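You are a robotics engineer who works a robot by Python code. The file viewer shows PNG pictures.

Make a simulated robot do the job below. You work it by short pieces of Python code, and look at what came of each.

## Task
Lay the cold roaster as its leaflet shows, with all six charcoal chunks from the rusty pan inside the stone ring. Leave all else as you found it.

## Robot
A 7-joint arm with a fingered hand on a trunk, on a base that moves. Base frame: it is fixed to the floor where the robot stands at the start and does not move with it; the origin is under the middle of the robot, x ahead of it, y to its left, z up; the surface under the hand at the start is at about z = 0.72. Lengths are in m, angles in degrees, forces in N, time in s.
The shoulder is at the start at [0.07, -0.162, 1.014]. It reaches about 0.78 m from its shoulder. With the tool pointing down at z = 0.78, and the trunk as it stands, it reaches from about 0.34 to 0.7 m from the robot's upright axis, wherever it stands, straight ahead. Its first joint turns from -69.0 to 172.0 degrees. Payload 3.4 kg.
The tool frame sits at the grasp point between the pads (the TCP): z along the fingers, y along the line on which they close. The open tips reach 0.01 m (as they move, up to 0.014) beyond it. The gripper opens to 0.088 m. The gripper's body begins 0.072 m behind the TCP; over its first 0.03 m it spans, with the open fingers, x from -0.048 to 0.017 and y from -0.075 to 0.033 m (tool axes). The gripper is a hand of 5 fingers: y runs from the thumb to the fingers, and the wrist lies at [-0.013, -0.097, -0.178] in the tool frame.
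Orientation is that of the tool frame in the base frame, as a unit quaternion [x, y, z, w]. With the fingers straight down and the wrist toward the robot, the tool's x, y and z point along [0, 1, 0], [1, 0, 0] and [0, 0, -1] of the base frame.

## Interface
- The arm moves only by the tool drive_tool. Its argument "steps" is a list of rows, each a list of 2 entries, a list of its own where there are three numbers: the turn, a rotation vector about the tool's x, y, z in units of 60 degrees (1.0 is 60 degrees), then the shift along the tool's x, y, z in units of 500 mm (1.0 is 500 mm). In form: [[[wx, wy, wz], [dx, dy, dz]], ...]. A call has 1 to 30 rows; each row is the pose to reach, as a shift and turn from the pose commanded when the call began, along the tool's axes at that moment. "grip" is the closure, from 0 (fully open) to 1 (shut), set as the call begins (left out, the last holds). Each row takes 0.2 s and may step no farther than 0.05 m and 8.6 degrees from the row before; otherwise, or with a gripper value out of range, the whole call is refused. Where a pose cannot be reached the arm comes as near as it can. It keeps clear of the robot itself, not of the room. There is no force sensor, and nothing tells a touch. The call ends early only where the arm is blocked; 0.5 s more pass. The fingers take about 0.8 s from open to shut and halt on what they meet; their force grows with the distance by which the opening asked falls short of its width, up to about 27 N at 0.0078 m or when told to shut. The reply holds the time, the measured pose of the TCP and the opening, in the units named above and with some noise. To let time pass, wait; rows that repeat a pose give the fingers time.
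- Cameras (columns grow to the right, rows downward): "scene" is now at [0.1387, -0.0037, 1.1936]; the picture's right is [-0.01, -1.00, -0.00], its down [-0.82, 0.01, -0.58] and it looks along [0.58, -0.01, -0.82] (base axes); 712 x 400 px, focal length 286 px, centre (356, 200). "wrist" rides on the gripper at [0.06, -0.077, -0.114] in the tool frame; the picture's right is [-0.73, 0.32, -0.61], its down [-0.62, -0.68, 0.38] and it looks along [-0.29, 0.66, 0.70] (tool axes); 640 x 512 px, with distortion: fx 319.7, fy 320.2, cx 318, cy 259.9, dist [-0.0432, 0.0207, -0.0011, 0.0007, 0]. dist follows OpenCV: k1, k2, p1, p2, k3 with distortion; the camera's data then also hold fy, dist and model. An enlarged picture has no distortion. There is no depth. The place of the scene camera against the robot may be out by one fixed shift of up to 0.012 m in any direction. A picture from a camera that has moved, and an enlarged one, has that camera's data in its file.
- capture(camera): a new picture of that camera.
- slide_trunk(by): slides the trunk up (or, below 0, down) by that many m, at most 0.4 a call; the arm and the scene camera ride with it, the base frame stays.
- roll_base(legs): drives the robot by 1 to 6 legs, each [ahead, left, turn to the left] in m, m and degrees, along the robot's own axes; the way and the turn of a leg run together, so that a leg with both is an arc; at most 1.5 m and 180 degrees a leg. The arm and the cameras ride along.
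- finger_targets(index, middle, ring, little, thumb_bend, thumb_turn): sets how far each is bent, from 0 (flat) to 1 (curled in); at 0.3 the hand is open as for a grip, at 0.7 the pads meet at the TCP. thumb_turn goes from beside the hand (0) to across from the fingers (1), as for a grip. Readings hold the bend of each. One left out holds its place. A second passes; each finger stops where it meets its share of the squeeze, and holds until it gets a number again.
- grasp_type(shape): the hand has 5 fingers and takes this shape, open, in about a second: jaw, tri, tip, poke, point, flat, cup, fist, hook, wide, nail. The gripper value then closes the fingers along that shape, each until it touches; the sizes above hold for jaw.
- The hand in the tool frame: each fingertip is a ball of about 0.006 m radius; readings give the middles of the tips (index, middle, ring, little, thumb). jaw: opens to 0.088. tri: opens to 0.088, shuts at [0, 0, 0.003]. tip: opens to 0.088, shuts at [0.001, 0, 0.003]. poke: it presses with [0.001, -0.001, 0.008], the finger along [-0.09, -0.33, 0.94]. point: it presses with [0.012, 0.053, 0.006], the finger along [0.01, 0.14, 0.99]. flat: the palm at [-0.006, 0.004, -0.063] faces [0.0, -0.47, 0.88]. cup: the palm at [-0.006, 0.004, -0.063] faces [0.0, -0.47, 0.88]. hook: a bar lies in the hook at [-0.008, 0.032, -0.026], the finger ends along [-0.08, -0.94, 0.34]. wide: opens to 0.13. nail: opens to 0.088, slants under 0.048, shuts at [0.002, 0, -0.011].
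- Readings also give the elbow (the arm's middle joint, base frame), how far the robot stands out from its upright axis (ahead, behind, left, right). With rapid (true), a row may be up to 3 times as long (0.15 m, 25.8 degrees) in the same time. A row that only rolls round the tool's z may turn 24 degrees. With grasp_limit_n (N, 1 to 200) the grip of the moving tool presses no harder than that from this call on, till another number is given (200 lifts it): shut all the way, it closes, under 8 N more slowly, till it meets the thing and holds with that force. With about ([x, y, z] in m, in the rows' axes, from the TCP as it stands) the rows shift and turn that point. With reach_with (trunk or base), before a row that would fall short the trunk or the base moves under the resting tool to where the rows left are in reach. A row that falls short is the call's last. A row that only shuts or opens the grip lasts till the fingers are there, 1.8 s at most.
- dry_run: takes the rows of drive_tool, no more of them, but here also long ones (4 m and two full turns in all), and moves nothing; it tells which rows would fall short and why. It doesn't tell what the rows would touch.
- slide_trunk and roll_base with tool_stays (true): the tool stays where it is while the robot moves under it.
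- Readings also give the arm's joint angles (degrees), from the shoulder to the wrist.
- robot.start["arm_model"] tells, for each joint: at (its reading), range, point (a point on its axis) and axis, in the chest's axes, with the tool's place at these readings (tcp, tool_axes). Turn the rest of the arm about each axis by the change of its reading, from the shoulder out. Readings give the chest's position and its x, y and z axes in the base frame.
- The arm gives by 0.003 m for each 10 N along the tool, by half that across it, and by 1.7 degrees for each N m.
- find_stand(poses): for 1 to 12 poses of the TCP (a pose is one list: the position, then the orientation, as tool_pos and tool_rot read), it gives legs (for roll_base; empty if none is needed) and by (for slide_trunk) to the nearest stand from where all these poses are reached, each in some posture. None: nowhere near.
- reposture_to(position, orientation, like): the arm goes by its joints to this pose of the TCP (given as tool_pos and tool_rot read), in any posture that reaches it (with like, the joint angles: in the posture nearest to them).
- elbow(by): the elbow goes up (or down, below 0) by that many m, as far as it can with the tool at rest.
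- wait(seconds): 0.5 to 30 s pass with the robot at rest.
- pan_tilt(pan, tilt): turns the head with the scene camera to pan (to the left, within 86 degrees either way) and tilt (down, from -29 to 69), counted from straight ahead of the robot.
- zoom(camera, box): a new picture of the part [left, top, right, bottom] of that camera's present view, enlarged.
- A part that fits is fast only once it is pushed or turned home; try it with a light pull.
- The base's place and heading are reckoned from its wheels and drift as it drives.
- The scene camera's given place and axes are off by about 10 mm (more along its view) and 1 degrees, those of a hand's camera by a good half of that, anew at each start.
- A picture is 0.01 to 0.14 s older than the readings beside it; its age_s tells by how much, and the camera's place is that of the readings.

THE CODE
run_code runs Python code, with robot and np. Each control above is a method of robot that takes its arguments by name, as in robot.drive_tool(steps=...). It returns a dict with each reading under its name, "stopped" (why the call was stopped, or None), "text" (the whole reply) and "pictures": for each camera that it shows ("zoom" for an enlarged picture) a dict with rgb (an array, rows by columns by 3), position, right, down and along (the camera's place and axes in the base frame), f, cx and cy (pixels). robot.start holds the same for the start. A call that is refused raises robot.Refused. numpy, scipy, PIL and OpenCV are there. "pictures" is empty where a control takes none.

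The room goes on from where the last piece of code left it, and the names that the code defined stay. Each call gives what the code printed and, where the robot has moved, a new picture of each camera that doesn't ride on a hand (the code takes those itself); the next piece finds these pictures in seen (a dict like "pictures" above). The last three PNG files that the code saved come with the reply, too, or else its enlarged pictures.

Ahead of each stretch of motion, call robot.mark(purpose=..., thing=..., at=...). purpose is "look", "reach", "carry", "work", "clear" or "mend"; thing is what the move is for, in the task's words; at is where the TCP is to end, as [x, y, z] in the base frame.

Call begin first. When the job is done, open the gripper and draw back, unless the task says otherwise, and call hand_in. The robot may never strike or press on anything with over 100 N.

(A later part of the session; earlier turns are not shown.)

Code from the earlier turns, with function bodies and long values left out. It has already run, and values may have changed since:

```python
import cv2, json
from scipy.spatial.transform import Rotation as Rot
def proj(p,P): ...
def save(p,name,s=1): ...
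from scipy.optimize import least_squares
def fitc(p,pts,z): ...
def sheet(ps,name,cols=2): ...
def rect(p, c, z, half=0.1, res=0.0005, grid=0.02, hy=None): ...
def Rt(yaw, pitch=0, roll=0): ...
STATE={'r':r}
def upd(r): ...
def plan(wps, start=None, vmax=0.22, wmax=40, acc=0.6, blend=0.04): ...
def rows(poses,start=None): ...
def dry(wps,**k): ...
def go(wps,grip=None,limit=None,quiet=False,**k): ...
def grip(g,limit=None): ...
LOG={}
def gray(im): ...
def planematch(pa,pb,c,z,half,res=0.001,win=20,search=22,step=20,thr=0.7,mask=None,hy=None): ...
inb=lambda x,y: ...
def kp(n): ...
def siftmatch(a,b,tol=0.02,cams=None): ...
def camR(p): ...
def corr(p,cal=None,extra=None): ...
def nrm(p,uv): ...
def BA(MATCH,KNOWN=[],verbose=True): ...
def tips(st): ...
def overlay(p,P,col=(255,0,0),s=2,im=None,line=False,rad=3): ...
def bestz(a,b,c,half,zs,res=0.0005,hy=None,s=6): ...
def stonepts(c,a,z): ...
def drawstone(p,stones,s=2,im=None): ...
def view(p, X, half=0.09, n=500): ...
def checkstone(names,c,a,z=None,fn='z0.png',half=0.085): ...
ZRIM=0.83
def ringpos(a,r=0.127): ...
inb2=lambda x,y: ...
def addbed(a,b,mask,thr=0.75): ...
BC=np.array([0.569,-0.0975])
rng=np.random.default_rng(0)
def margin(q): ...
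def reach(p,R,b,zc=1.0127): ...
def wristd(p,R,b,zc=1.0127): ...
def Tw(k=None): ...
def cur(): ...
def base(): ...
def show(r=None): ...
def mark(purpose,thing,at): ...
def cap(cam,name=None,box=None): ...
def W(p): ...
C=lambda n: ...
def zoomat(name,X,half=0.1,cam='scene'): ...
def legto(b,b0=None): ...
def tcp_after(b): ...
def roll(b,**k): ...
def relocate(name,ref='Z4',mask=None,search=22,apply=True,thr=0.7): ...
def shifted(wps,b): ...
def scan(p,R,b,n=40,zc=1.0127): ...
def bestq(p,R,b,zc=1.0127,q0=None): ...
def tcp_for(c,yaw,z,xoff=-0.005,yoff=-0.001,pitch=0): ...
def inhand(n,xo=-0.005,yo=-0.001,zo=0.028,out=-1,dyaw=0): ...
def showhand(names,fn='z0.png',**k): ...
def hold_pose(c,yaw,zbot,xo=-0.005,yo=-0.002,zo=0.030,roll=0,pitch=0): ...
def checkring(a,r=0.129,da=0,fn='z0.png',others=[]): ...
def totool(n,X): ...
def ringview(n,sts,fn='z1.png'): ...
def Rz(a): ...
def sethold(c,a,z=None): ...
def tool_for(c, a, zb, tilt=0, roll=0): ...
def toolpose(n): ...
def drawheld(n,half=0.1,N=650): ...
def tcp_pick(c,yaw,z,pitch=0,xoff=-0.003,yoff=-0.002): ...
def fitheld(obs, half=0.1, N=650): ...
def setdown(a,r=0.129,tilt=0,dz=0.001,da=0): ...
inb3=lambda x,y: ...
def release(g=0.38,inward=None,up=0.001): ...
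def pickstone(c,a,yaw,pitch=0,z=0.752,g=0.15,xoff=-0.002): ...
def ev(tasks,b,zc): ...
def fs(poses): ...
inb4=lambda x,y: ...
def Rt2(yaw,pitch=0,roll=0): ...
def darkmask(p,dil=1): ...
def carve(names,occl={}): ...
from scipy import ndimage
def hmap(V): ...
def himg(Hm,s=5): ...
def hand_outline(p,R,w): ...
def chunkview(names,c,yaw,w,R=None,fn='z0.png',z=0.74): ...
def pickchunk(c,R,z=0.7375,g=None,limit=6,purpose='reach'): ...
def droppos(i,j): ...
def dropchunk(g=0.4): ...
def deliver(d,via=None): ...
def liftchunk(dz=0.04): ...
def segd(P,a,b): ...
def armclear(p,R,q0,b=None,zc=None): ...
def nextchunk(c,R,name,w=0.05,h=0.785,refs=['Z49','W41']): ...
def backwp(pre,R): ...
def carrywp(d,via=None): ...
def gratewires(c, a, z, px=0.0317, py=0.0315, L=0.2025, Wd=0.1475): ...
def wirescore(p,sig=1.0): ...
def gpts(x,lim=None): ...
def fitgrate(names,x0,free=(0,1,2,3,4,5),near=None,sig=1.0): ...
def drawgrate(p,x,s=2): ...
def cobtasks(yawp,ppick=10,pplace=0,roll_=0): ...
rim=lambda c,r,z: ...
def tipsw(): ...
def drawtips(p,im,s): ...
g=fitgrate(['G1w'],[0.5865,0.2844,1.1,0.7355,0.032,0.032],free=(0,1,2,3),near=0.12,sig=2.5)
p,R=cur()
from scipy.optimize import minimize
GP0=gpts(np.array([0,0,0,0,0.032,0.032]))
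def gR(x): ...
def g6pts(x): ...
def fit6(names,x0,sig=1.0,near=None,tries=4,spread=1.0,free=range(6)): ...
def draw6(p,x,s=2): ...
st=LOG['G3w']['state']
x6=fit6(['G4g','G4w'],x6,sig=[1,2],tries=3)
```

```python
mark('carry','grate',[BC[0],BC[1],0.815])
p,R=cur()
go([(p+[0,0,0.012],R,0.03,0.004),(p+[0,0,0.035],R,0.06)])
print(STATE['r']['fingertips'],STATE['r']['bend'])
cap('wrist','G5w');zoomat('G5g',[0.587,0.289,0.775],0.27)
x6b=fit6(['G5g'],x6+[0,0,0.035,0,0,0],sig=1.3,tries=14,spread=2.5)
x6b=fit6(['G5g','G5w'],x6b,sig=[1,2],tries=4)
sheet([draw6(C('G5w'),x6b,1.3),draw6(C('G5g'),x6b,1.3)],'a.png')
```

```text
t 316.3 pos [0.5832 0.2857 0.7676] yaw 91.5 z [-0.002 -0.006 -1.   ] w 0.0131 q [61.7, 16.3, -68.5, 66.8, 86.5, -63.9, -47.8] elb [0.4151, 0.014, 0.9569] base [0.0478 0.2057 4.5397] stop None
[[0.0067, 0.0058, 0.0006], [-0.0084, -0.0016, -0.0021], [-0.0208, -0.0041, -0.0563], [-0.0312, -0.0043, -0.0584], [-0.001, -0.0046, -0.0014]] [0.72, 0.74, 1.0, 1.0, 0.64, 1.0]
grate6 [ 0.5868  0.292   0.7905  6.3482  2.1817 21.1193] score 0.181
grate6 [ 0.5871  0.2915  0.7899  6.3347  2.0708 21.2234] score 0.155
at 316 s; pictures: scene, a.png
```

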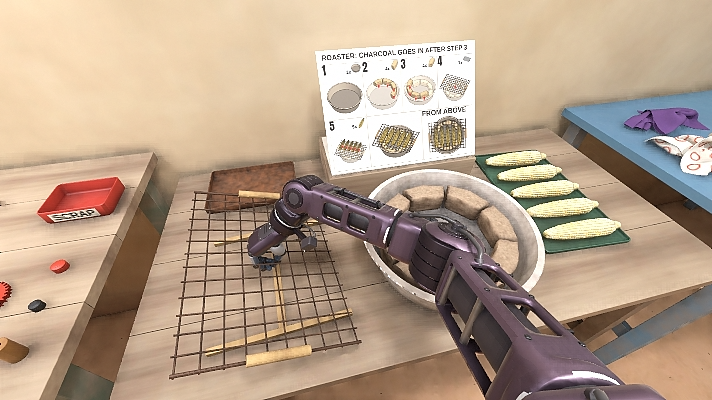

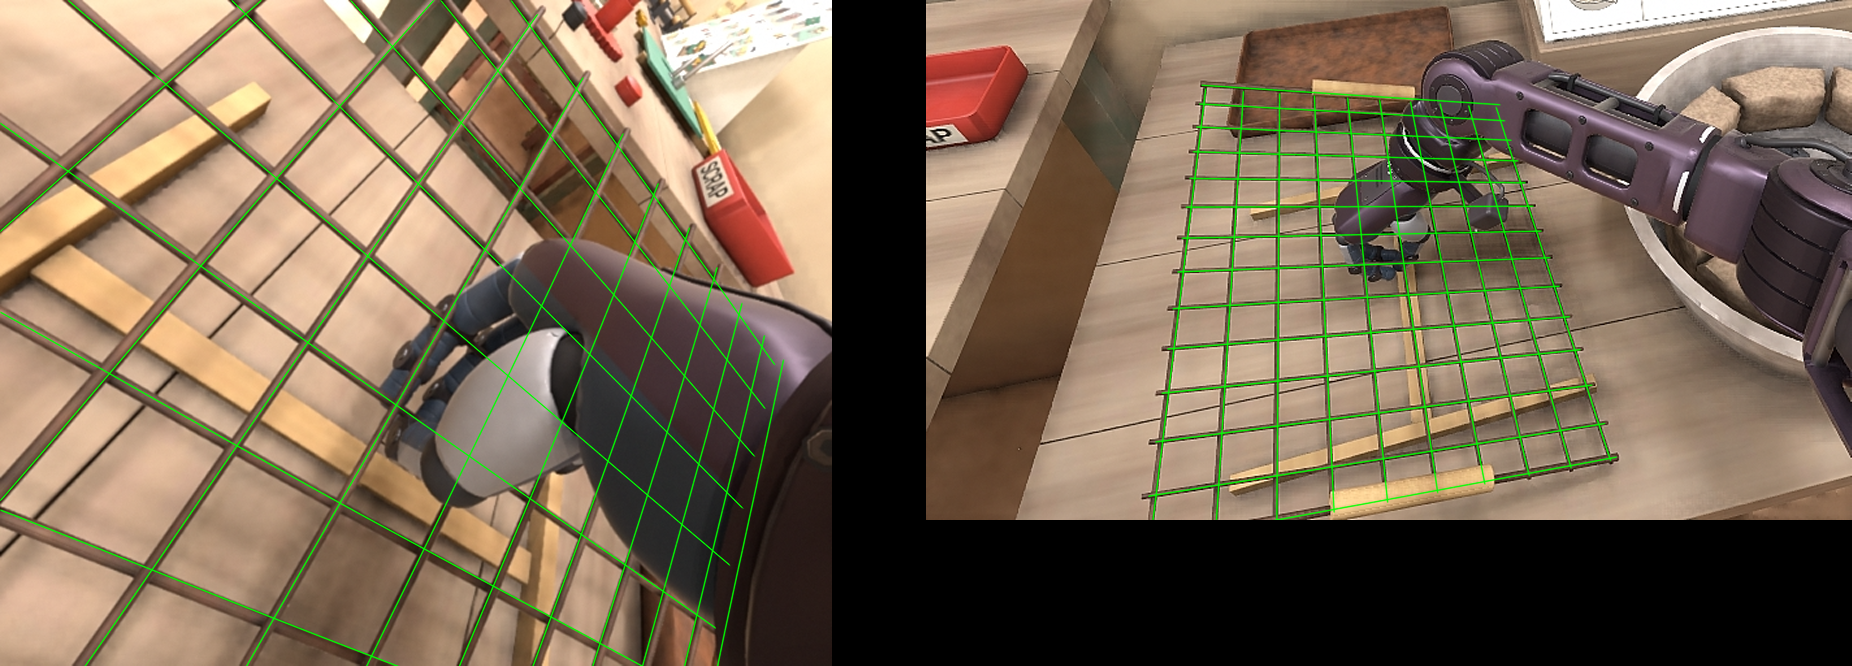

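```python
b=base()
for zc in (1.09,1.17,1.25):
  for pt in (-12,-22,-30):
    T={'a':(np.array([0.585,0.29,0.78]),Rt(88,pt)),'b':(np.array([0.54,0.22,0.79]),Rt(45,pt)),'c':(np.array([0.555,0.05,0.79]),Rt(0,pt)),'d':(np.array([BC[0],BC[1],0.80]),Rt(-4,pt))}
    print(zc,pt,ev(T,b,zc))
p,R=cur()
dry([(p+[0,0,0.04],Rt(91.5,-10))]);dry([(p+[0,0,0.04],Rt(91.5,-20))])
```

```text
1.09 -12 {'a': (33, 27, 0.51), 'b': (33, 31, 0.41), 'c': (25, 21, 0.38), 'd': (30, 19, 0.42)}
1.09 -22 {'a': (25, 20, 0.53), 'b': (29, 26, 0.44), 'c': (24, 19, 0.41), 'd': (26, 15, 0.45)}
1.09 -30 {'a': (20, 15, 0.54), 'b': (25, 21, 0.46), 'c': (23, 16, 0.44), 'd': (21, 12, 0.48)}
1.17 -12 {'a': (31, 31, 0.54), 'b': (36, 33, 0.44), 'c': (30, 24, 0.41), 'd': (38, 26, 0.45)}
1.17 -22 {'a': (24, 25, 0.55), 'b': (32, 28, 0.46), 'c': (29, 23, 0.44), 'd': (33, 22, 0.48)}
1.17 -30 {'a': (17, 19, 0.56), 'b': (28, 24, 0.49), 'c': (27, 21, 0.47), 'd': (28, 18, 0.5)}
1.25 -12 {'a': (18, 32, 0.57), 'b': (41, 35, 0.48), 'c': (36, 27, 0.45), 'd': (46, 36, 0.49)}
1.25 -22 {'a': (-99, 25, 0.58), 'b': (36, 31, 0.5), 'c': (35, 28, 0.48), 'd': (40, 30, 0.51)}
1.25 -30 {'a': (-99, 19, 0.59), 'b': (31, 26, 0.52), 'c': (33, 26, 0.5), 'd': (34, 26, 0.53)}
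3 every row is in reach
fingertips at the last pose, as now bent (base frame): [[0.58, 0.3, 0.805], [0.595, 0.294, 0.809], [0.607, 0.301, 0.862], [0.617, 0.302, 0.865], [0.588, 0.29, 0.808]]
4 every row is in reach
fingertips at the last pose, as now bent (base frame): [[0.58, 0.3, 0.804], [0.595, 0.295, 0.809], [0.607, 0.311, 0.86], [0.617, 0.312, 0.863], [0.588, 0.29, 0.808]]
at 316 s; pictures: scene
```

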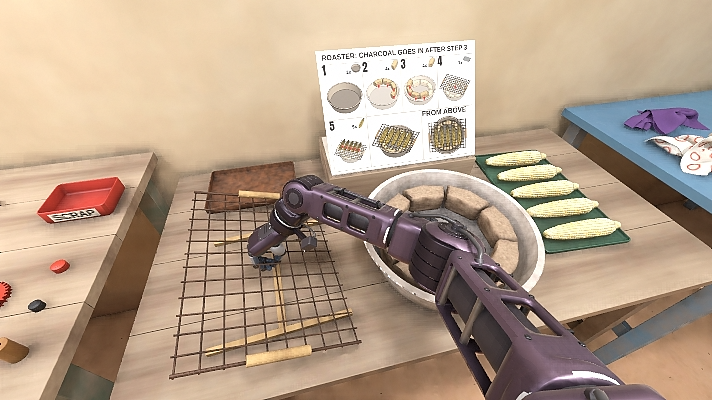

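```python
p,R=cur()
go([(p+[0,0,0.04],Rt(88,-16),0.09)])
print(STATE['r']['fingertips'],STATE['r']['bend'])
def gin(x):
    p,R=cur();return R.T@(x[:3]-p),R.T@gR(x)
def gpred(GI,p=None,R=None):
    if p is None: p,R=cur()
    return np.r_[p+R@GI[0],Rot.from_matrix(R@GI[1]).as_euler('ZYX',degrees=True)]
p5,R5=toolpose('G5w');GI=(R5.T@(x6b[:3]-p5),R5.T@gR(x6b));print(GI[0],gpred(GI))
cap('wrist','G6w');zoomat('G6g',[0.587,0.289,0.82],0.28)
x6c=fit6(['G6g'],gpred(GI),sig=1.3,tries=14,spread=3)
x6c=fit6(['G6g','G6w'],x6c,sig=[1,2],tries=4)
sheet([draw6(C('G6w'),x6c,1.3),draw6(C('G6g'),x6c,1.3)],'a.png')
```

```text
t 318.1 pos [0.5855 0.2855 0.8071] yaw 88.0 z [-0.014 -0.277 -0.961] w 0.0117 q [73.8, 11.8, -78.8, 66.7, 83.2, -72.7, -31.5] elb [0.4374, 0.0399, 1.011] base [0.0478 0.2057 4.5397] stop None
[[0.0067, 0.0058, 0.0006], [-0.0086, -0.001, -0.0036], [-0.0208, -0.0041, -0.0563], [-0.0312, -0.0043, -0.0584], [-0.0001, -0.0053, -0.0004]] [0.71, 0.74, 1.0, 1.0, 0.65, 1.0]
[-0.004   0.0056 -0.0223] [0.59   0.297  0.827  2.1379 3.4493 5.5048]
grate6 [0.5873 0.2982 0.8266 1.4655 4.5081 6.4833] score 0.187
grate6 [0.5874 0.2981 0.8263 1.502  4.5609 6.4677] score 0.162
at 318 s; pictures: scene, a.png
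```

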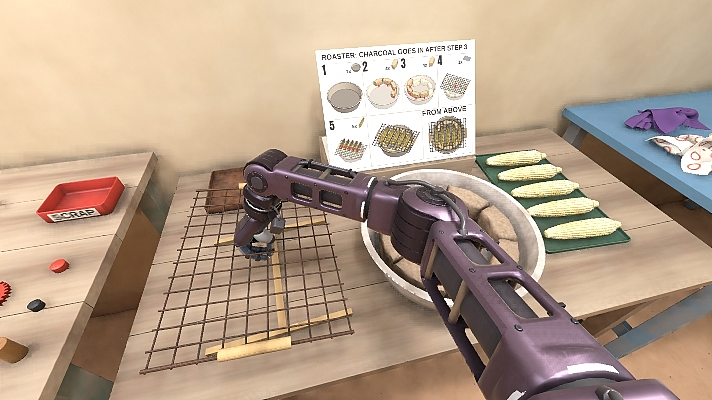

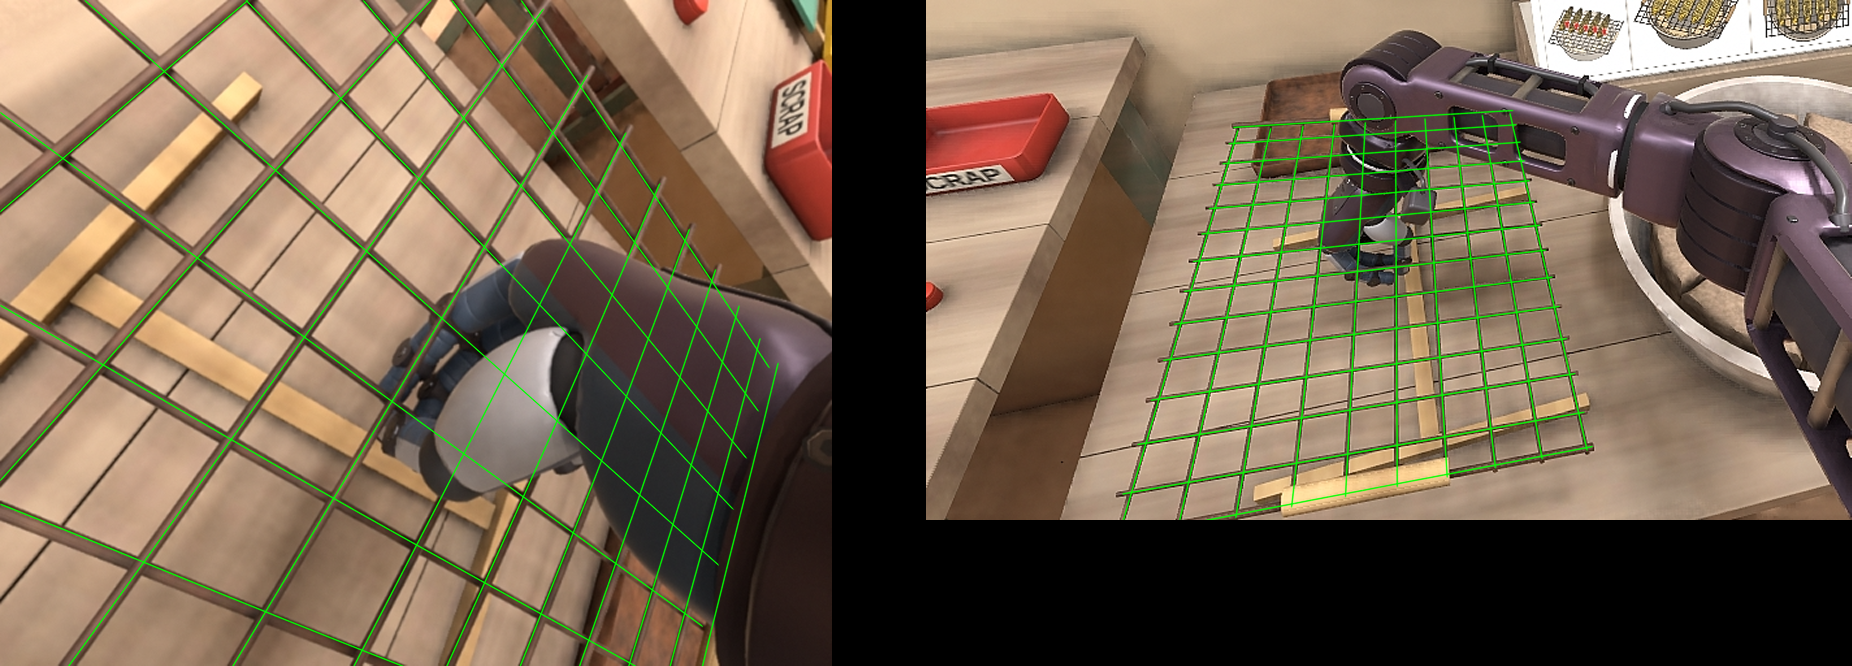

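```python
GI=gin(x6c)
def tcpfor(x,GI):
    Rg_=gR(np.array(x,float));R=Rg_@GI[1].T;return np.array(x[:3],float)-R@GI[0],R
gw=[((0.572,0.262,0.885,-20,0,0),0.14,0.05),((0.555,0.09,0.888,-76,0,0),0.17,0.07),((BC[0],BC[1],0.872,-90,0,0),0.17,0)]
wps=[(*tcpfor(x,GI),v,bl) for x,v,bl in gw]
ps=plan(wps,vmax=0.17,wmax=32,acc=0.35)
edge=np.array([[sx*0.214*a,sy*0.1475*b_,0] for sx in(-1,1) for sy in(-1,1) for a,b_ in[(1,1),(0.5,1),(0,1),(1,0.5),(1,0)]])
for p,R in ps:
    x=gpred(GI,p,R);E=edge@gR(x).T+x[:3]
    nb=[(0.805+(e[2]-0.816)*0.577-e[0]) if e[1]<0.15 else 1 for e in E];nr=[e[2]-0.83 if np.hypot(*(e[:2]-BC))<0.21 else 1 for e in E]
    print(x.round(3),round(min(nb),3),round(min(nr),3),p[2].round(3))
t=dry(wps,vmax=0.17,wmax=32,acc=0.35)
```

```text
[ 0.585  0.294  0.834 -1.206  4.13   5.574] 0.003 1 0.815
[ 0.582  0.286  0.847 -6.008  3.261  4.037] 0.031 1 0.828
[  0.578   0.277   0.86  -11.011   2.216   2.511] 0.062 1 0.842
[  0.575   0.268   0.872 -16.024   1.213   1.259] 0.073 0.037 0.854
[  0.573   0.256   0.88  -21.167   0.473   0.449] 0.095 0.047 0.862
[  0.57    0.24    0.885 -27.394   0.029   0.025] 0.084 0.055 0.867
[  0.569   0.221   0.886 -33.781   0.     -0.   ] 0.099 0.056 0.868
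[  0.567   0.201   0.886 -40.175   0.      0.   ] 0.067 0.056 0.868
[  0.565   0.181   0.886 -46.569   0.      0.   ] 0.026 0.056 0.869
[  0.563   0.162   0.887 -52.963   0.      0.   ] 0.036 0.057 0.869
[  0.561   0.142   0.887 -59.357   0.      0.   ] 0.049 0.057 0.869
[  0.559   0.122   0.887 -65.653   0.      0.   ] 0.064 0.057 0.87
[  0.558   0.098   0.887 -71.158   0.      0.   ] 0.079 0.057 0.869
[  0.558   0.072   0.886 -75.735   0.      0.   ] 0.092 0.056 0.868
[  0.559   0.041   0.884 -79.384   0.      0.   ] 0.101 0.054 0.866
[  0.561   0.008   0.881 -82.157   0.      0.   ] 0.106 0.051 0.863
[  0.564  -0.027   0.878 -84.725   0.      0.   ] 0.11 0.048 0.86
[  0.566  -0.061   0.875 -87.282   0.      0.   ] 0.115 0.045 0.857
[  0.568  -0.086   0.873 -89.169   0.      0.   ] 0.119 0.043 0.855
[  0.569  -0.098   0.872 -90.      0.      0.   ] 0.121 0.042 0.854
20 every row is in reach
fingertips at the last pose, as now bent (base frame): [[0.563, -0.083, 0.849], [0.557, -0.096, 0.855], [0.574, -0.106, 0.906], [0.575, -0.115, 0.91], [0.553, -0.088, 0.854]]
at 318 s; pictures: scene
```

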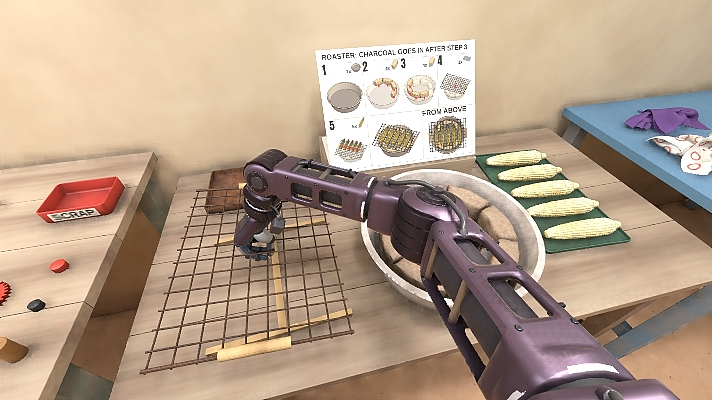

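```python
gw=[((0.575,0.295,0.868,-2,1.2,1.5),0.12,0.03),((0.545,0.235,0.89,-28,0,0),0.17,0.05),((0.545,0.08,0.888,-78,0,0),0.17,0.07),((BC[0],BC[1],0.868,-90,0,0),0.17,0)]
wps=[(*tcpfor(x,GI),v,bl) for x,v,bl in gw]
ps=plan(wps,vmax=0.17,wmax=32,acc=0.35)
mn=[]
for p,R in ps:
    x=gpred(GI,p,R);E=edge@gR(x).T+x[:3]
    mn.append((min((0.805+(e[2]-0.816)*0.577-e[0]) if e[1]<0.15 else 1 for e in E),min(e[2]-0.83 if np.hypot(*(e[:2]-BC))<0.21 else 1 for e in E)))
print(np.array(mn).T.round(3))
t=dry(wps,vmax=0.17,wmax=32,acc=0.35)
if 'every row' in t:
    go(wps,vmax=0.17,wmax=32,acc=0.35)
    print(STATE['r']['fingertips'],STATE['r']['bend'])
    cap('wrist','G7w');zoomat('G7g',[BC[0],BC[1],0.85],0.27)
    print(gpred(GI))
    x7=fit6(['G7w'],gpred(GI),sig=2,tries=6,spread=1.5)
    x7s=fit6(['G7g'],x7,sig=1,tries=4)
    im=draw6(C('G7w'),x7,1.3);im=overlay(C('G7w'),rim(BC,0.184,ZRIM)[5:45],im=im,s=1.3,rad=1)
    im2=draw6(C('G7g'),x7s,1.3);im2=overlay(C('G7g'),rim(BC,0.19,ZRIM),im=im2,s=1.3,line=True)
    sheet([im,im2],'a.png')
```

```text
[[0.339 0.036 0.063 0.094 0.104 0.129 0.116 0.086 0.094 0.049 0.058 0.069 0.083 0.096 0.106 0.112 0.114 0.115 0.117 0.118 0.119]
 [1.    1.    1.    1.    0.048 0.055 0.058 0.06  0.059 0.059 0.059 0.059 0.058 0.057 0.055 0.053 0.049 0.046 0.042 0.039 0.038]]
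21 every row is in reach
fingertips at the last pose, as now bent (base frame): [[0.563, -0.083, 0.845], [0.557, -0.096, 0.851], [0.574, -0.106, 0.902], [0.575, -0.116, 0.906], [0.553, -0.088, 0.85]]
STOP/short 0.011545877812555193 time: 322.6
tool_pos: [0.5652, -0.0782, 0.8535]
tool_rot: [0.707, 0.678, -0.169, -0.107]
grip_width: 0.0075
shape: tri
bend: [0.7, 0.75, 1.0, 1.0, 0.69, 1.0]
fingertips: [[0.0072, 0.0073, 0.0027], [-0.0077, -0.0029, -0.0032], [-0.0208, -0.0041, -0.0582], [-0.0312, -0.0043, -0.0584], [0.0026, 0.0026, -0.0034]]
joint angles: [102.7, 64.0, -115.3, 96.7, 79.8, -67.6, 41.3]
elbow: [0.3199, -0.202, 1.1184]
joints allow a turn about the tool's z of: [60.0, -70.0]
trunk travel left (down, up): [-0.58, 0.36]
robot x, y, heading: [0.0495, 0.2099, 5.1]
stands out: [0.545, 0.261, 0.261, 0.496]
chest position: [0.0565, 0.2082, 1.0962]
chest axes: [[0.9958, 0.0911, -0.0045], [-0.0911, 0.9958, -0.0019], [0.0043, 0.0023, 1.0]]
head pan, tilt: [-16.0, 43.9]
t 322.6 pos [ 0.5605 -0.0875  0.8535] yaw -1.9 z [-0.385 -0.074 -0.92 ] w 0.0075 q [102.7, 64.0, -115.3, 96.7, 79.8, -67.6, 41.3] elb [0.3199, -0.202, 1.1184] base [0.0477 0.2056 4.5397] stop None
[[0.0072, 0.0073, 0.0027], [-0.0077, -0.0029, -0.0032], [-0.0208, -0.0041, -0.0582], [-0.0312, -0.0043, -0.0584], [0.0026, 0.0026, -0.0034]] [0.7, 0.75, 1.0, 1.0, 0.69, 1.0]
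[  0.5752  -0.0878   0.8712 -88.9098  -0.7212  -0.2145]
grate6 [  0.5781  -0.09     0.8689 -88.2011   0.5078  -1.1507] score 0.025
grate6 [  0.5644  -0.0906   0.8891 -87.2768   3.8921  -0.6089] score 0.042
at 323 s; pictures: scene, a.png
```

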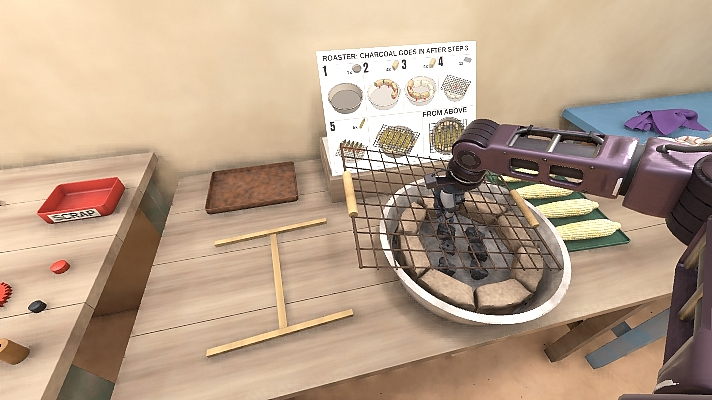

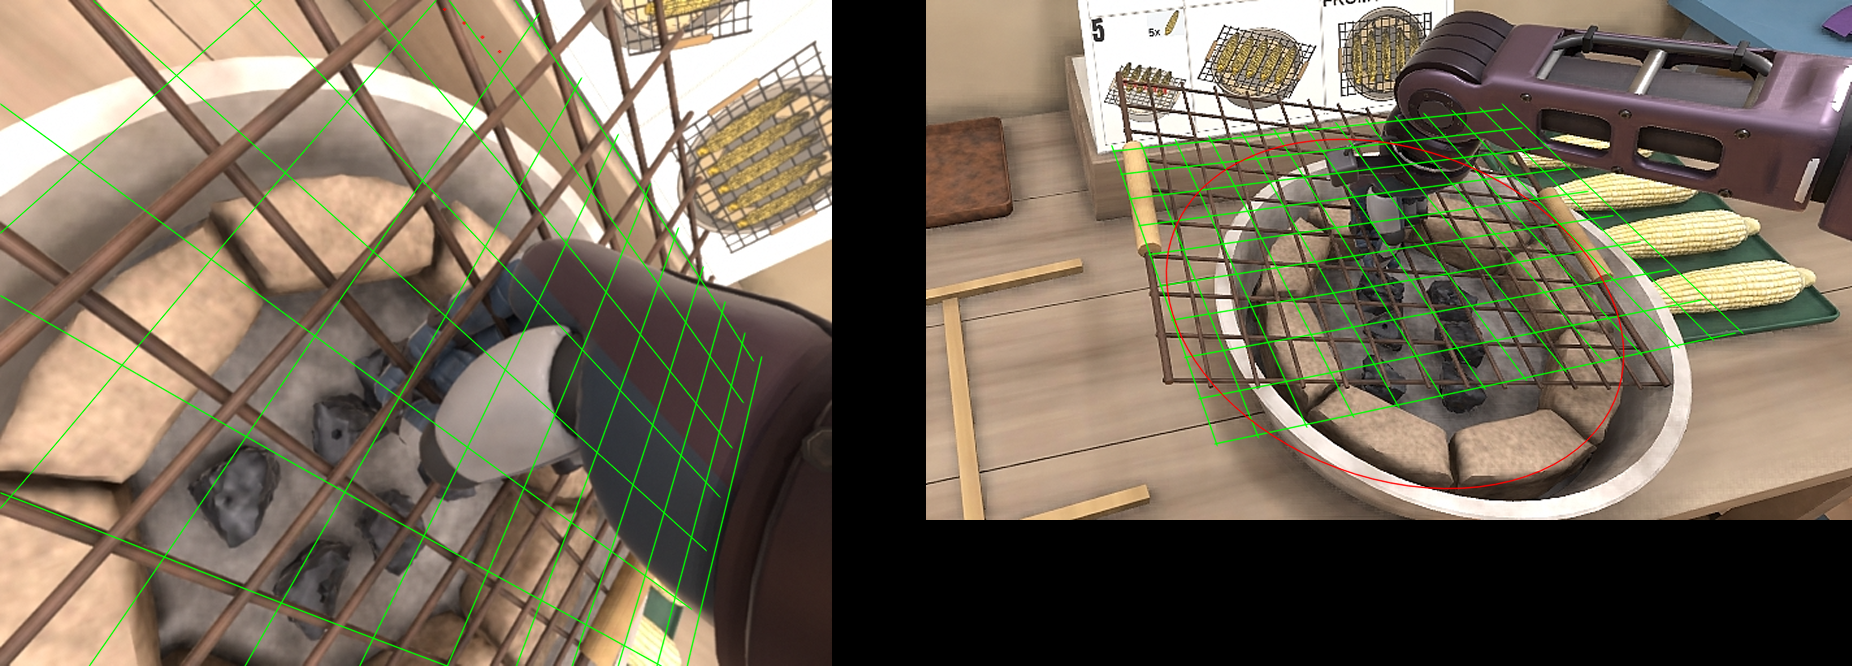

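```python
cap('scene','M0');zoomat('M0g',[0.55,-0.12,0.84],0.28);zoomat('M0r',[0.53,-0.28,0.81],0.12);cap('wrist','M0w')
save(LOG['M0g'],'a.png',2);save(LOG['M0r'],'b.png',2)
```

```text
at 323 s; pictures: a.png, b.png
```

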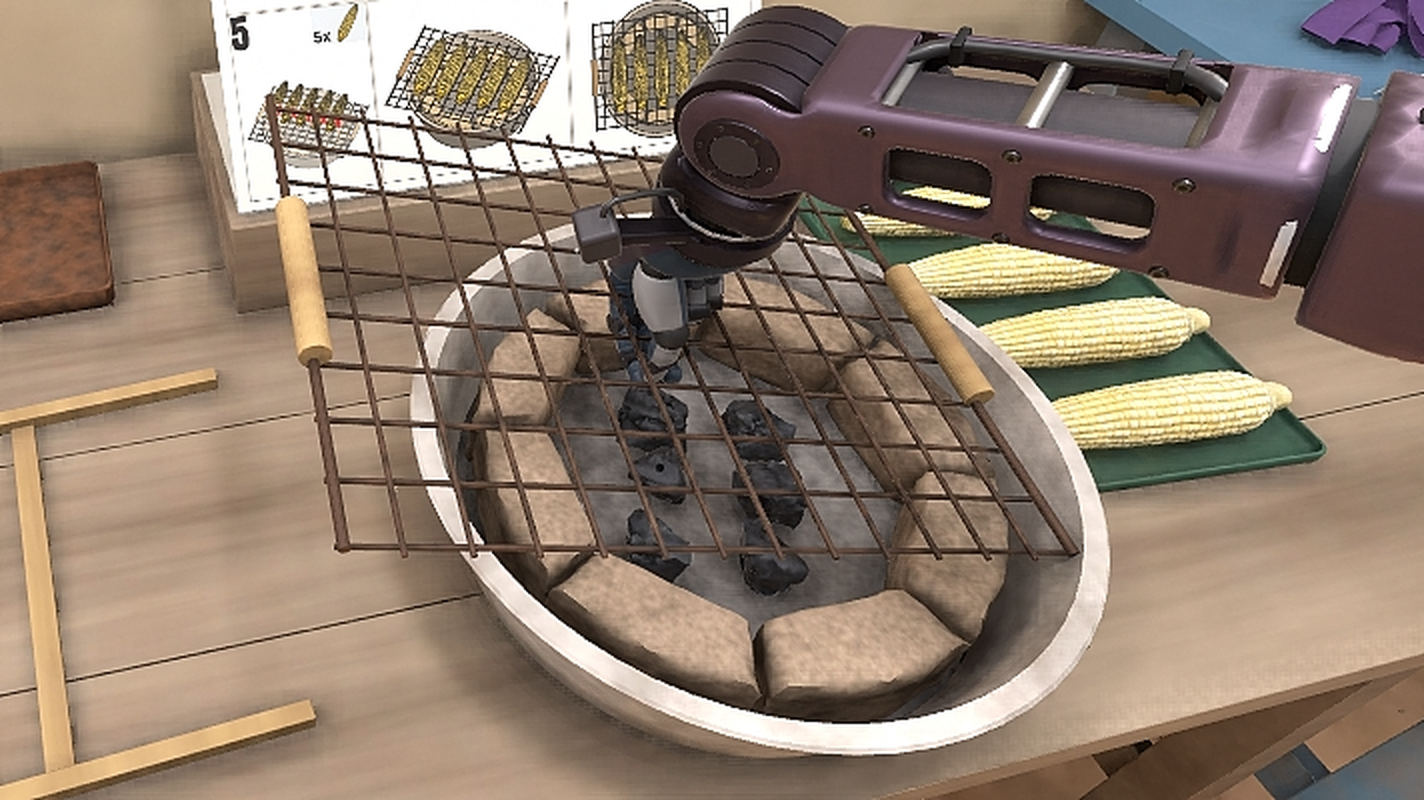

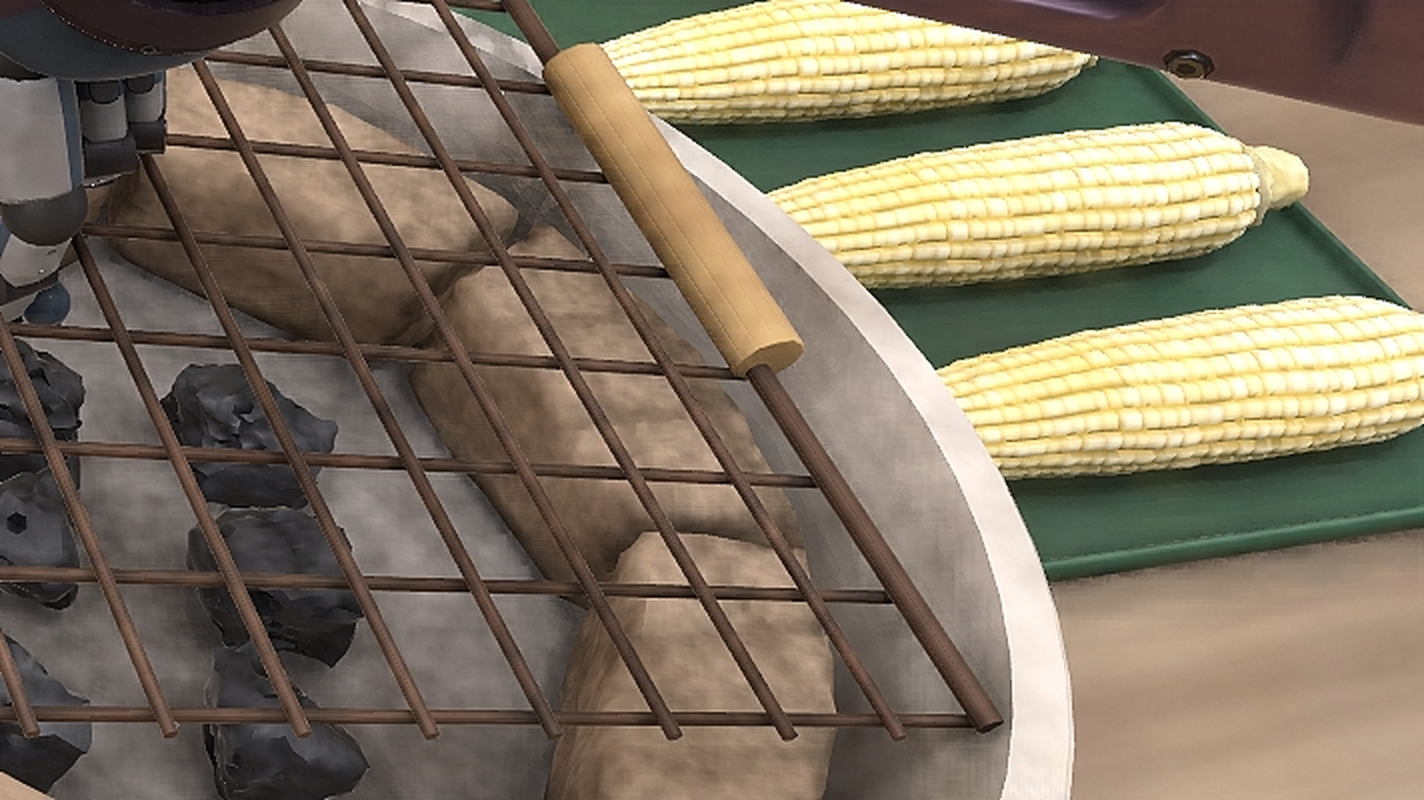

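```python
pm=C('M0g')
pts=np.array([(412,420),(440,530),(520,622),(640,700),(760,745),(880,754),(1000,722),(1085,640),(1109,550),(1085,460),(1040,390),(500,255),(440,305)])/2
cB,e=fitc(pm,pts,ZRIM);print('basin',cB,e,cB[:2]-BC,np.linalg.norm(cB[:2]-BC))
# grate: local +x = far end at the start = now right (-y); local +y = now far (+x)
L=np.array([[-0.2025,-0.1475,0.004],[0.2025,-0.1475,0.004],[-0.2025,0.1475,0.004],[-0.2025,-0.05,0.004],[-0.2025,0.05,0.004],[0.2025,-0.05,0.004],[0.2025,0.05,0.004]])
U=np.array([(343,547),(1077,552),(268,97),(315,355),(290,203),(980,396),(898,272)])/2
s=least_squares(lambda x:(proj(pm,L@gR(x).T+x[:3])-U).ravel(),[0.575,-0.09,0.87,-90,15,0]);print(s.x,np.abs(s.fun).max())
x8=fit6(['M0g'],s.x,sig=1,tries=4);x8=fit6(['M0g','M0w'],x8,sig=[1,2],tries=3)
print(L@gR(x8).T+x8[:3]);print(gin(x8)[0],GI[0]);print(Rot.from_matrix(GI[1].T@gin(x8)[1]).as_rotvec(degrees=True))
im2=draw6(pm,x8,1.3);im2=overlay(pm,rim(cB,cB[2],ZRIM),im=im2,s=1.3,line=True)
sheet([draw6(C('M0w'),x8,1.3),im2],'a.png')
sheet([rect(C('G0'),(0.6,-0.2),0.74,0.35,0.001,0.05,0.42),rect(C('M0'),(0.6,-0.2),0.74,0.35,0.001,0.05,0.42)],'b.png')
```

```text
basin [ 0.538  -0.1328  0.1901] 0.0026057954977618536 [-0.031  -0.0353] 0.04703563047978252
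[  0.5799  -0.0807   0.8909 -92.9548  14.453    5.3754] 2.4191665885802394
grate6 [  0.5811  -0.0802   0.8854 -92.756   14.7258   5.2684] score 0.174
grate6 [  0.5805  -0.0804   0.8856 -92.9941  14.6664   5.0599] score 0.145
[[ 0.4437  0.1252  0.9282]
 [ 0.4233 -0.2661  0.8256]
 [ 0.7368  0.1033  0.9534]
 [ 0.5406  0.118   0.9365]
 [ 0.64    0.1105  0.945 ]
 [ 0.5201 -0.2733  0.834 ]
 [ 0.6195 -0.2807  0.8425]]
[ 0.0047  0.0057 -0.0378] [-0.0014  0.0068 -0.0219]
[ 5.7378 15.2018 -4.7149]
at 323 s; pictures: a.png, b.png
```

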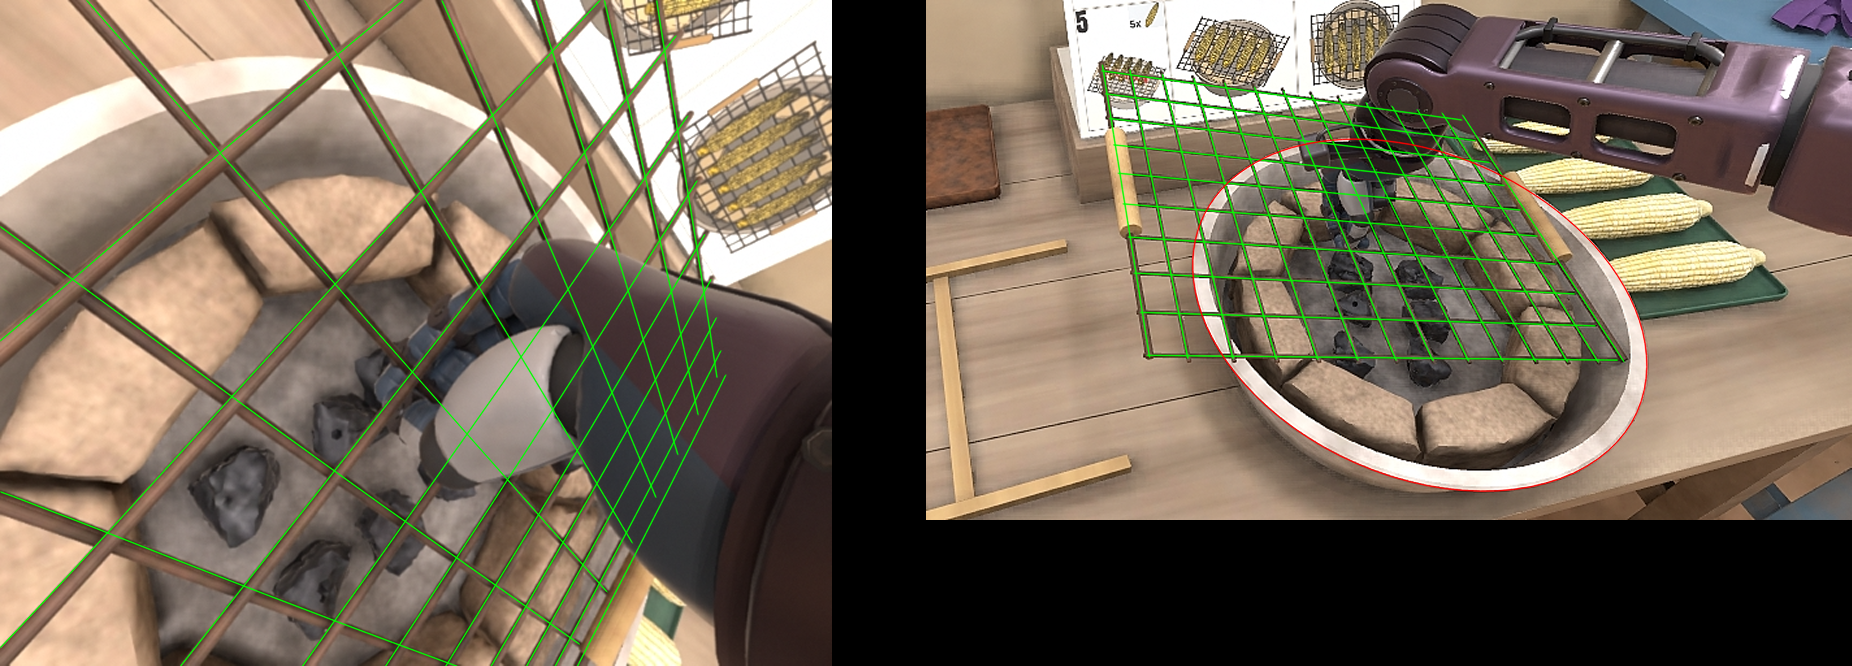

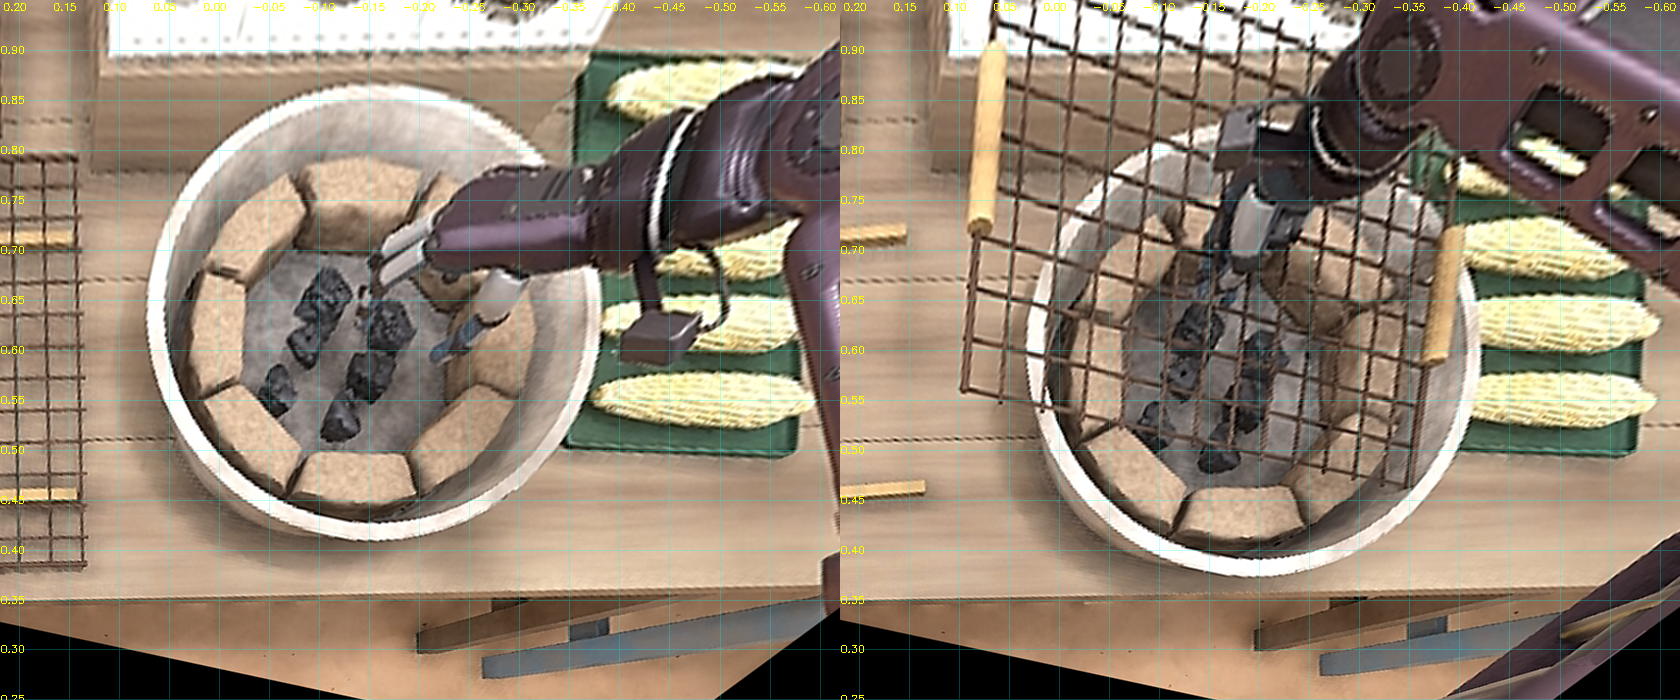

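```python
BC0=BC.copy();BN=cB[:2].copy()
p,R=cur()
R2=Rot.from_euler('x',-7,degrees=True).as_matrix()@R
wps=[(p+[0.009,0.012,0.004],R,0.04,0.006),(p+[0.009,0.012,0.045],R2,0.07)]
t=dry(wps)
if 'every row' in t:
    mark('mend','grate',p+[0.003,0.003,0.045])
    go(wps)
    print(STATE['r']['fingertips'],STATE['r']['bend'])
    cap('wrist','M1w');zoomat('M1g',[0.56,-0.1,0.87],0.28)
    GI8=(toolpose('M0w')[1].T@(x8[:3]-toolpose('M0w')[0]),toolpose('M0w')[1].T@gR(x8));print(gpred(GI8))
    x9=fit6(['M1g'],gpred(GI8),sig=1.3,tries=16,spread=3.5);x9=fit6(['M1g','M1w'],x9,sig=[1,2],tries=3)
    print(gin(x9)[0]);print(L@gR(x9).T+x9[:3])
    im2=draw6(C('M1g'),x9,1.3);im2=overlay(C('M1g'),rim(BN,0.19,ZRIM),im=im2,s=1.3,line=True)
    sheet([draw6(C('M1w'),x9,1.3),im2],'a.png')
```

```text
6 every row is in reach
fingertips at the last pose, as now bent (base frame): [[0.572, -0.071, 0.887], [0.564, -0.084, 0.898], [0.583, -0.088, 0.95], [0.584, -0.097, 0.954], [0.57, -0.075, 0.894]]
STOP/short 0.015491732467962408 time: 324.4
tool_pos: [0.5665, -0.0779, 0.8919]
tool_rot: [0.721, 0.66, -0.2, -0.072]
grip_width: 0.0068
shape: tri
bend: [0.71, 0.75, 1.0, 1.0, 0.69, 1.0]
fingertips: [[0.0068, 0.0062, 0.0015], [-0.0077, -0.0029, -0.0032], [-0.0212, -0.0044, -0.0563], [-0.0312, -0.0043, -0.0584], [0.0017, 0.0018, -0.003]]
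joint angles: [110.2, 60.6, -118.2, 98.3, 79.3, -75.4, 45.3]
elbow: [0.329, -0.1878, 1.1432]
joints allow a turn about the tool's z of: [40.0, -70.0]
trunk travel left (down, up): [-0.58, 0.36]
robot x, y, heading: [0.0496, 0.21, 5.1]
stands out: [0.547, 0.261, 0.261, 0.493]
chest position: [0.0561, 0.2029, 1.0953]
chest axes: [[0.9958, 0.0915, -0.0015], [-0.0915, 0.9958, 0.0027], [0.0018, -0.0026, 1.0]]
head pan, tilt: [-16.0, 43.9]
t 324.4 pos [ 0.5618 -0.0873  0.8919] yaw -3.4 z [-0.385 -0.156 -0.91 ] w 0.0068 q [110.2, 60.6, -118.2, 98.3, 79.3, -75.4, 45.3] elb [0.329, -0.1878, 1.1432] base [0.0478 0.2057 4.5397] stop None
[[0.0068, 0.0062, 0.0015], [-0.0077, -0.0029, -0.0032], [-0.0212, -0.0044, -0.0563], [-0.0312, -0.0043, -0.0584], [0.0017, 0.0018, -0.003]] [0.71, 0.75, 1.0, 1.0, 0.69, 1.0]
[  0.5819  -0.0774   0.9233 -94.3646   8.9227   5.6436]
grate6 [  0.582   -0.0783   0.9234 -90.501   11.824    8.8465] score 0.174
grate6 [  0.5813  -0.078    0.9241 -90.6034  11.7924   8.7558] score 0.175
[ 0.0039  0.0049 -0.0382]
[[ 0.437   0.1255  0.9474]
 [ 0.4328 -0.2709  0.8646]
 [ 0.7284  0.1132  0.9913]
 [ 0.5333  0.1214  0.9619]
 [ 0.6321  0.1173  0.9768]
 [ 0.5291 -0.275   0.8791]
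 [ 0.6279 -0.2791  0.894 ]]
at 324 s; pictures: scene, a.png
```

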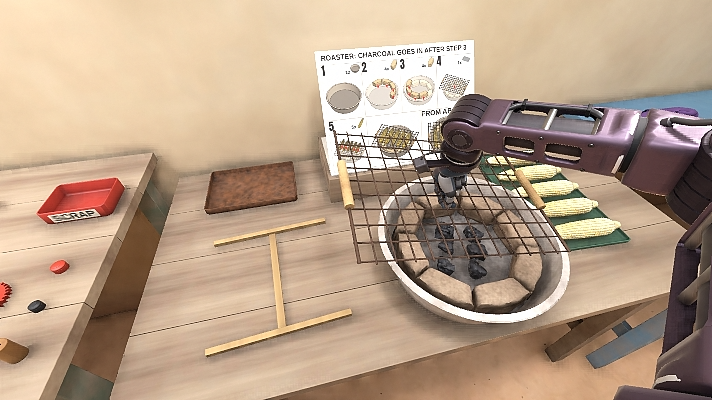

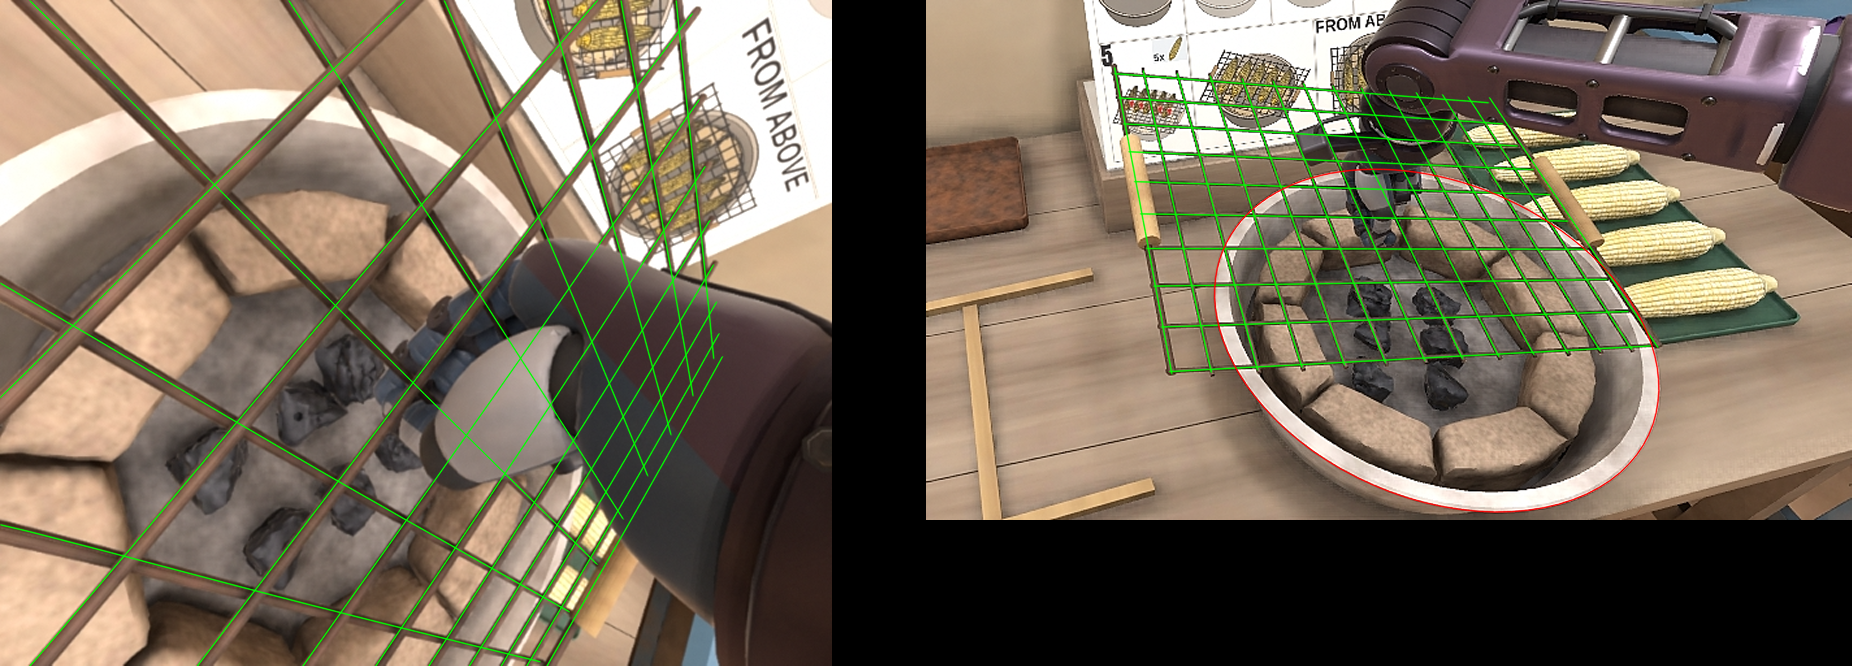

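```python
GI=gin(x9);pp=C('M1g')
def rimfit(name,c0,z=ZRIM,angs=np.arange(0,360,4)):
    # outer edge of the bright rim band, on the plane z
    p=C(name);g=gray(p['rgb']).astype(np.float32);out=[]
    rr=np.arange(0.170,0.204,0.0004)
    for a in np.radians(angs):
        prof=0
        for da in(-0.01,0,0.01):
            P=np.stack([c0[0]+rr*np.cos(a+da),c0[1]+rr*np.sin(a+da),np.full_like(rr,z)],1);uv=proj(p,P)
            prof=prof+ndimage.map_coordinates(g,[uv[:,1],uv[:,0]],order=1,cval=0)/3
        d=np.gradient(ndimage.gaussian_filter1d(prof,1.5));k=d.argmin()
        if d[k]<-4 and 6<k<len(rr)-3 and prof[max(0,k-14):k-4].mean()>185: out.append([c0[0]+rr[k]*np.cos(a),c0[1]+rr[k]*np.sin(a)])
    P=np.array(out);s=least_squares(lambda c:np.linalg.norm(P-c[:2],axis=1)-c[2],[*c0,0.19],loss='cauchy',f_scale=0.0007)
    print('rim',name,s.x.round(4),len(P),np.median(np.abs(s.fun)).round(5));return s.x
r0=rimfit('G0b',BC0);r1=rimfit('M1g',BN);print(r1[:2]-r0[:2],np.linalg.norm(r1[:2]-r0[:2]))
try: rimfit('M1w',BN,angs=np.arange(10,120,2));rimfit('G0w',BC0,angs=np.arange(30,140,2))
except Exception as e: print(e)
for tilt in [(11.8,8.8),(10,5),(8,3)]:
    gw=[((0.545,-0.125,0.918,-90.3,(11.8+tilt[0])/2,(8.8+tilt[1])/2),0.08,0.015),((*BN,0.888,-90,*tilt),0.06,0),((*BN,0.8315,-90,*tilt),0.06,0)]
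    print(tilt);dry([(*tcpfor(x,GI),v,bl) for x,v,bl in gw])
```

```text
rim G0b [ 0.5682 -0.1013  0.1905] 80 0.00022
rim M1g [ 0.5386 -0.1338  0.1905] 69 0.00023
[-0.0297 -0.0325] 0.04403752910962056
rim M1w [ 0.5383 -0.1351  0.1905] 32 0.00011
rim G0w [ 0.5702 -0.1017  0.192 ] 40 0.00013
(11.8, 8.8)
12 every row is in reach
fingertips at the last pose, as now bent (base frame): [[0.529, -0.127, 0.795], [0.522, -0.14, 0.805], [0.541, -0.144, 0.857], [0.542, -0.153, 0.861], [0.527, -0.131, 0.802]]
(10, 5)
12 every row is in reach
fingertips at the last pose, as now bent (base frame): [[0.527, -0.129, 0.796], [0.521, -0.141, 0.808], [0.543, -0.143, 0.857], [0.544, -0.152, 0.862], [0.526, -0.132, 0.803]]
(8, 3)
12 every row is in reach
fingertips at the last pose, as now bent (base frame): [[0.526, -0.13, 0.797], [0.52, -0.142, 0.809], [0.544, -0.142, 0.858], [0.545, -0.151, 0.863], [0.525, -0.133, 0.804]]
at 324 s; pictures: scene
```

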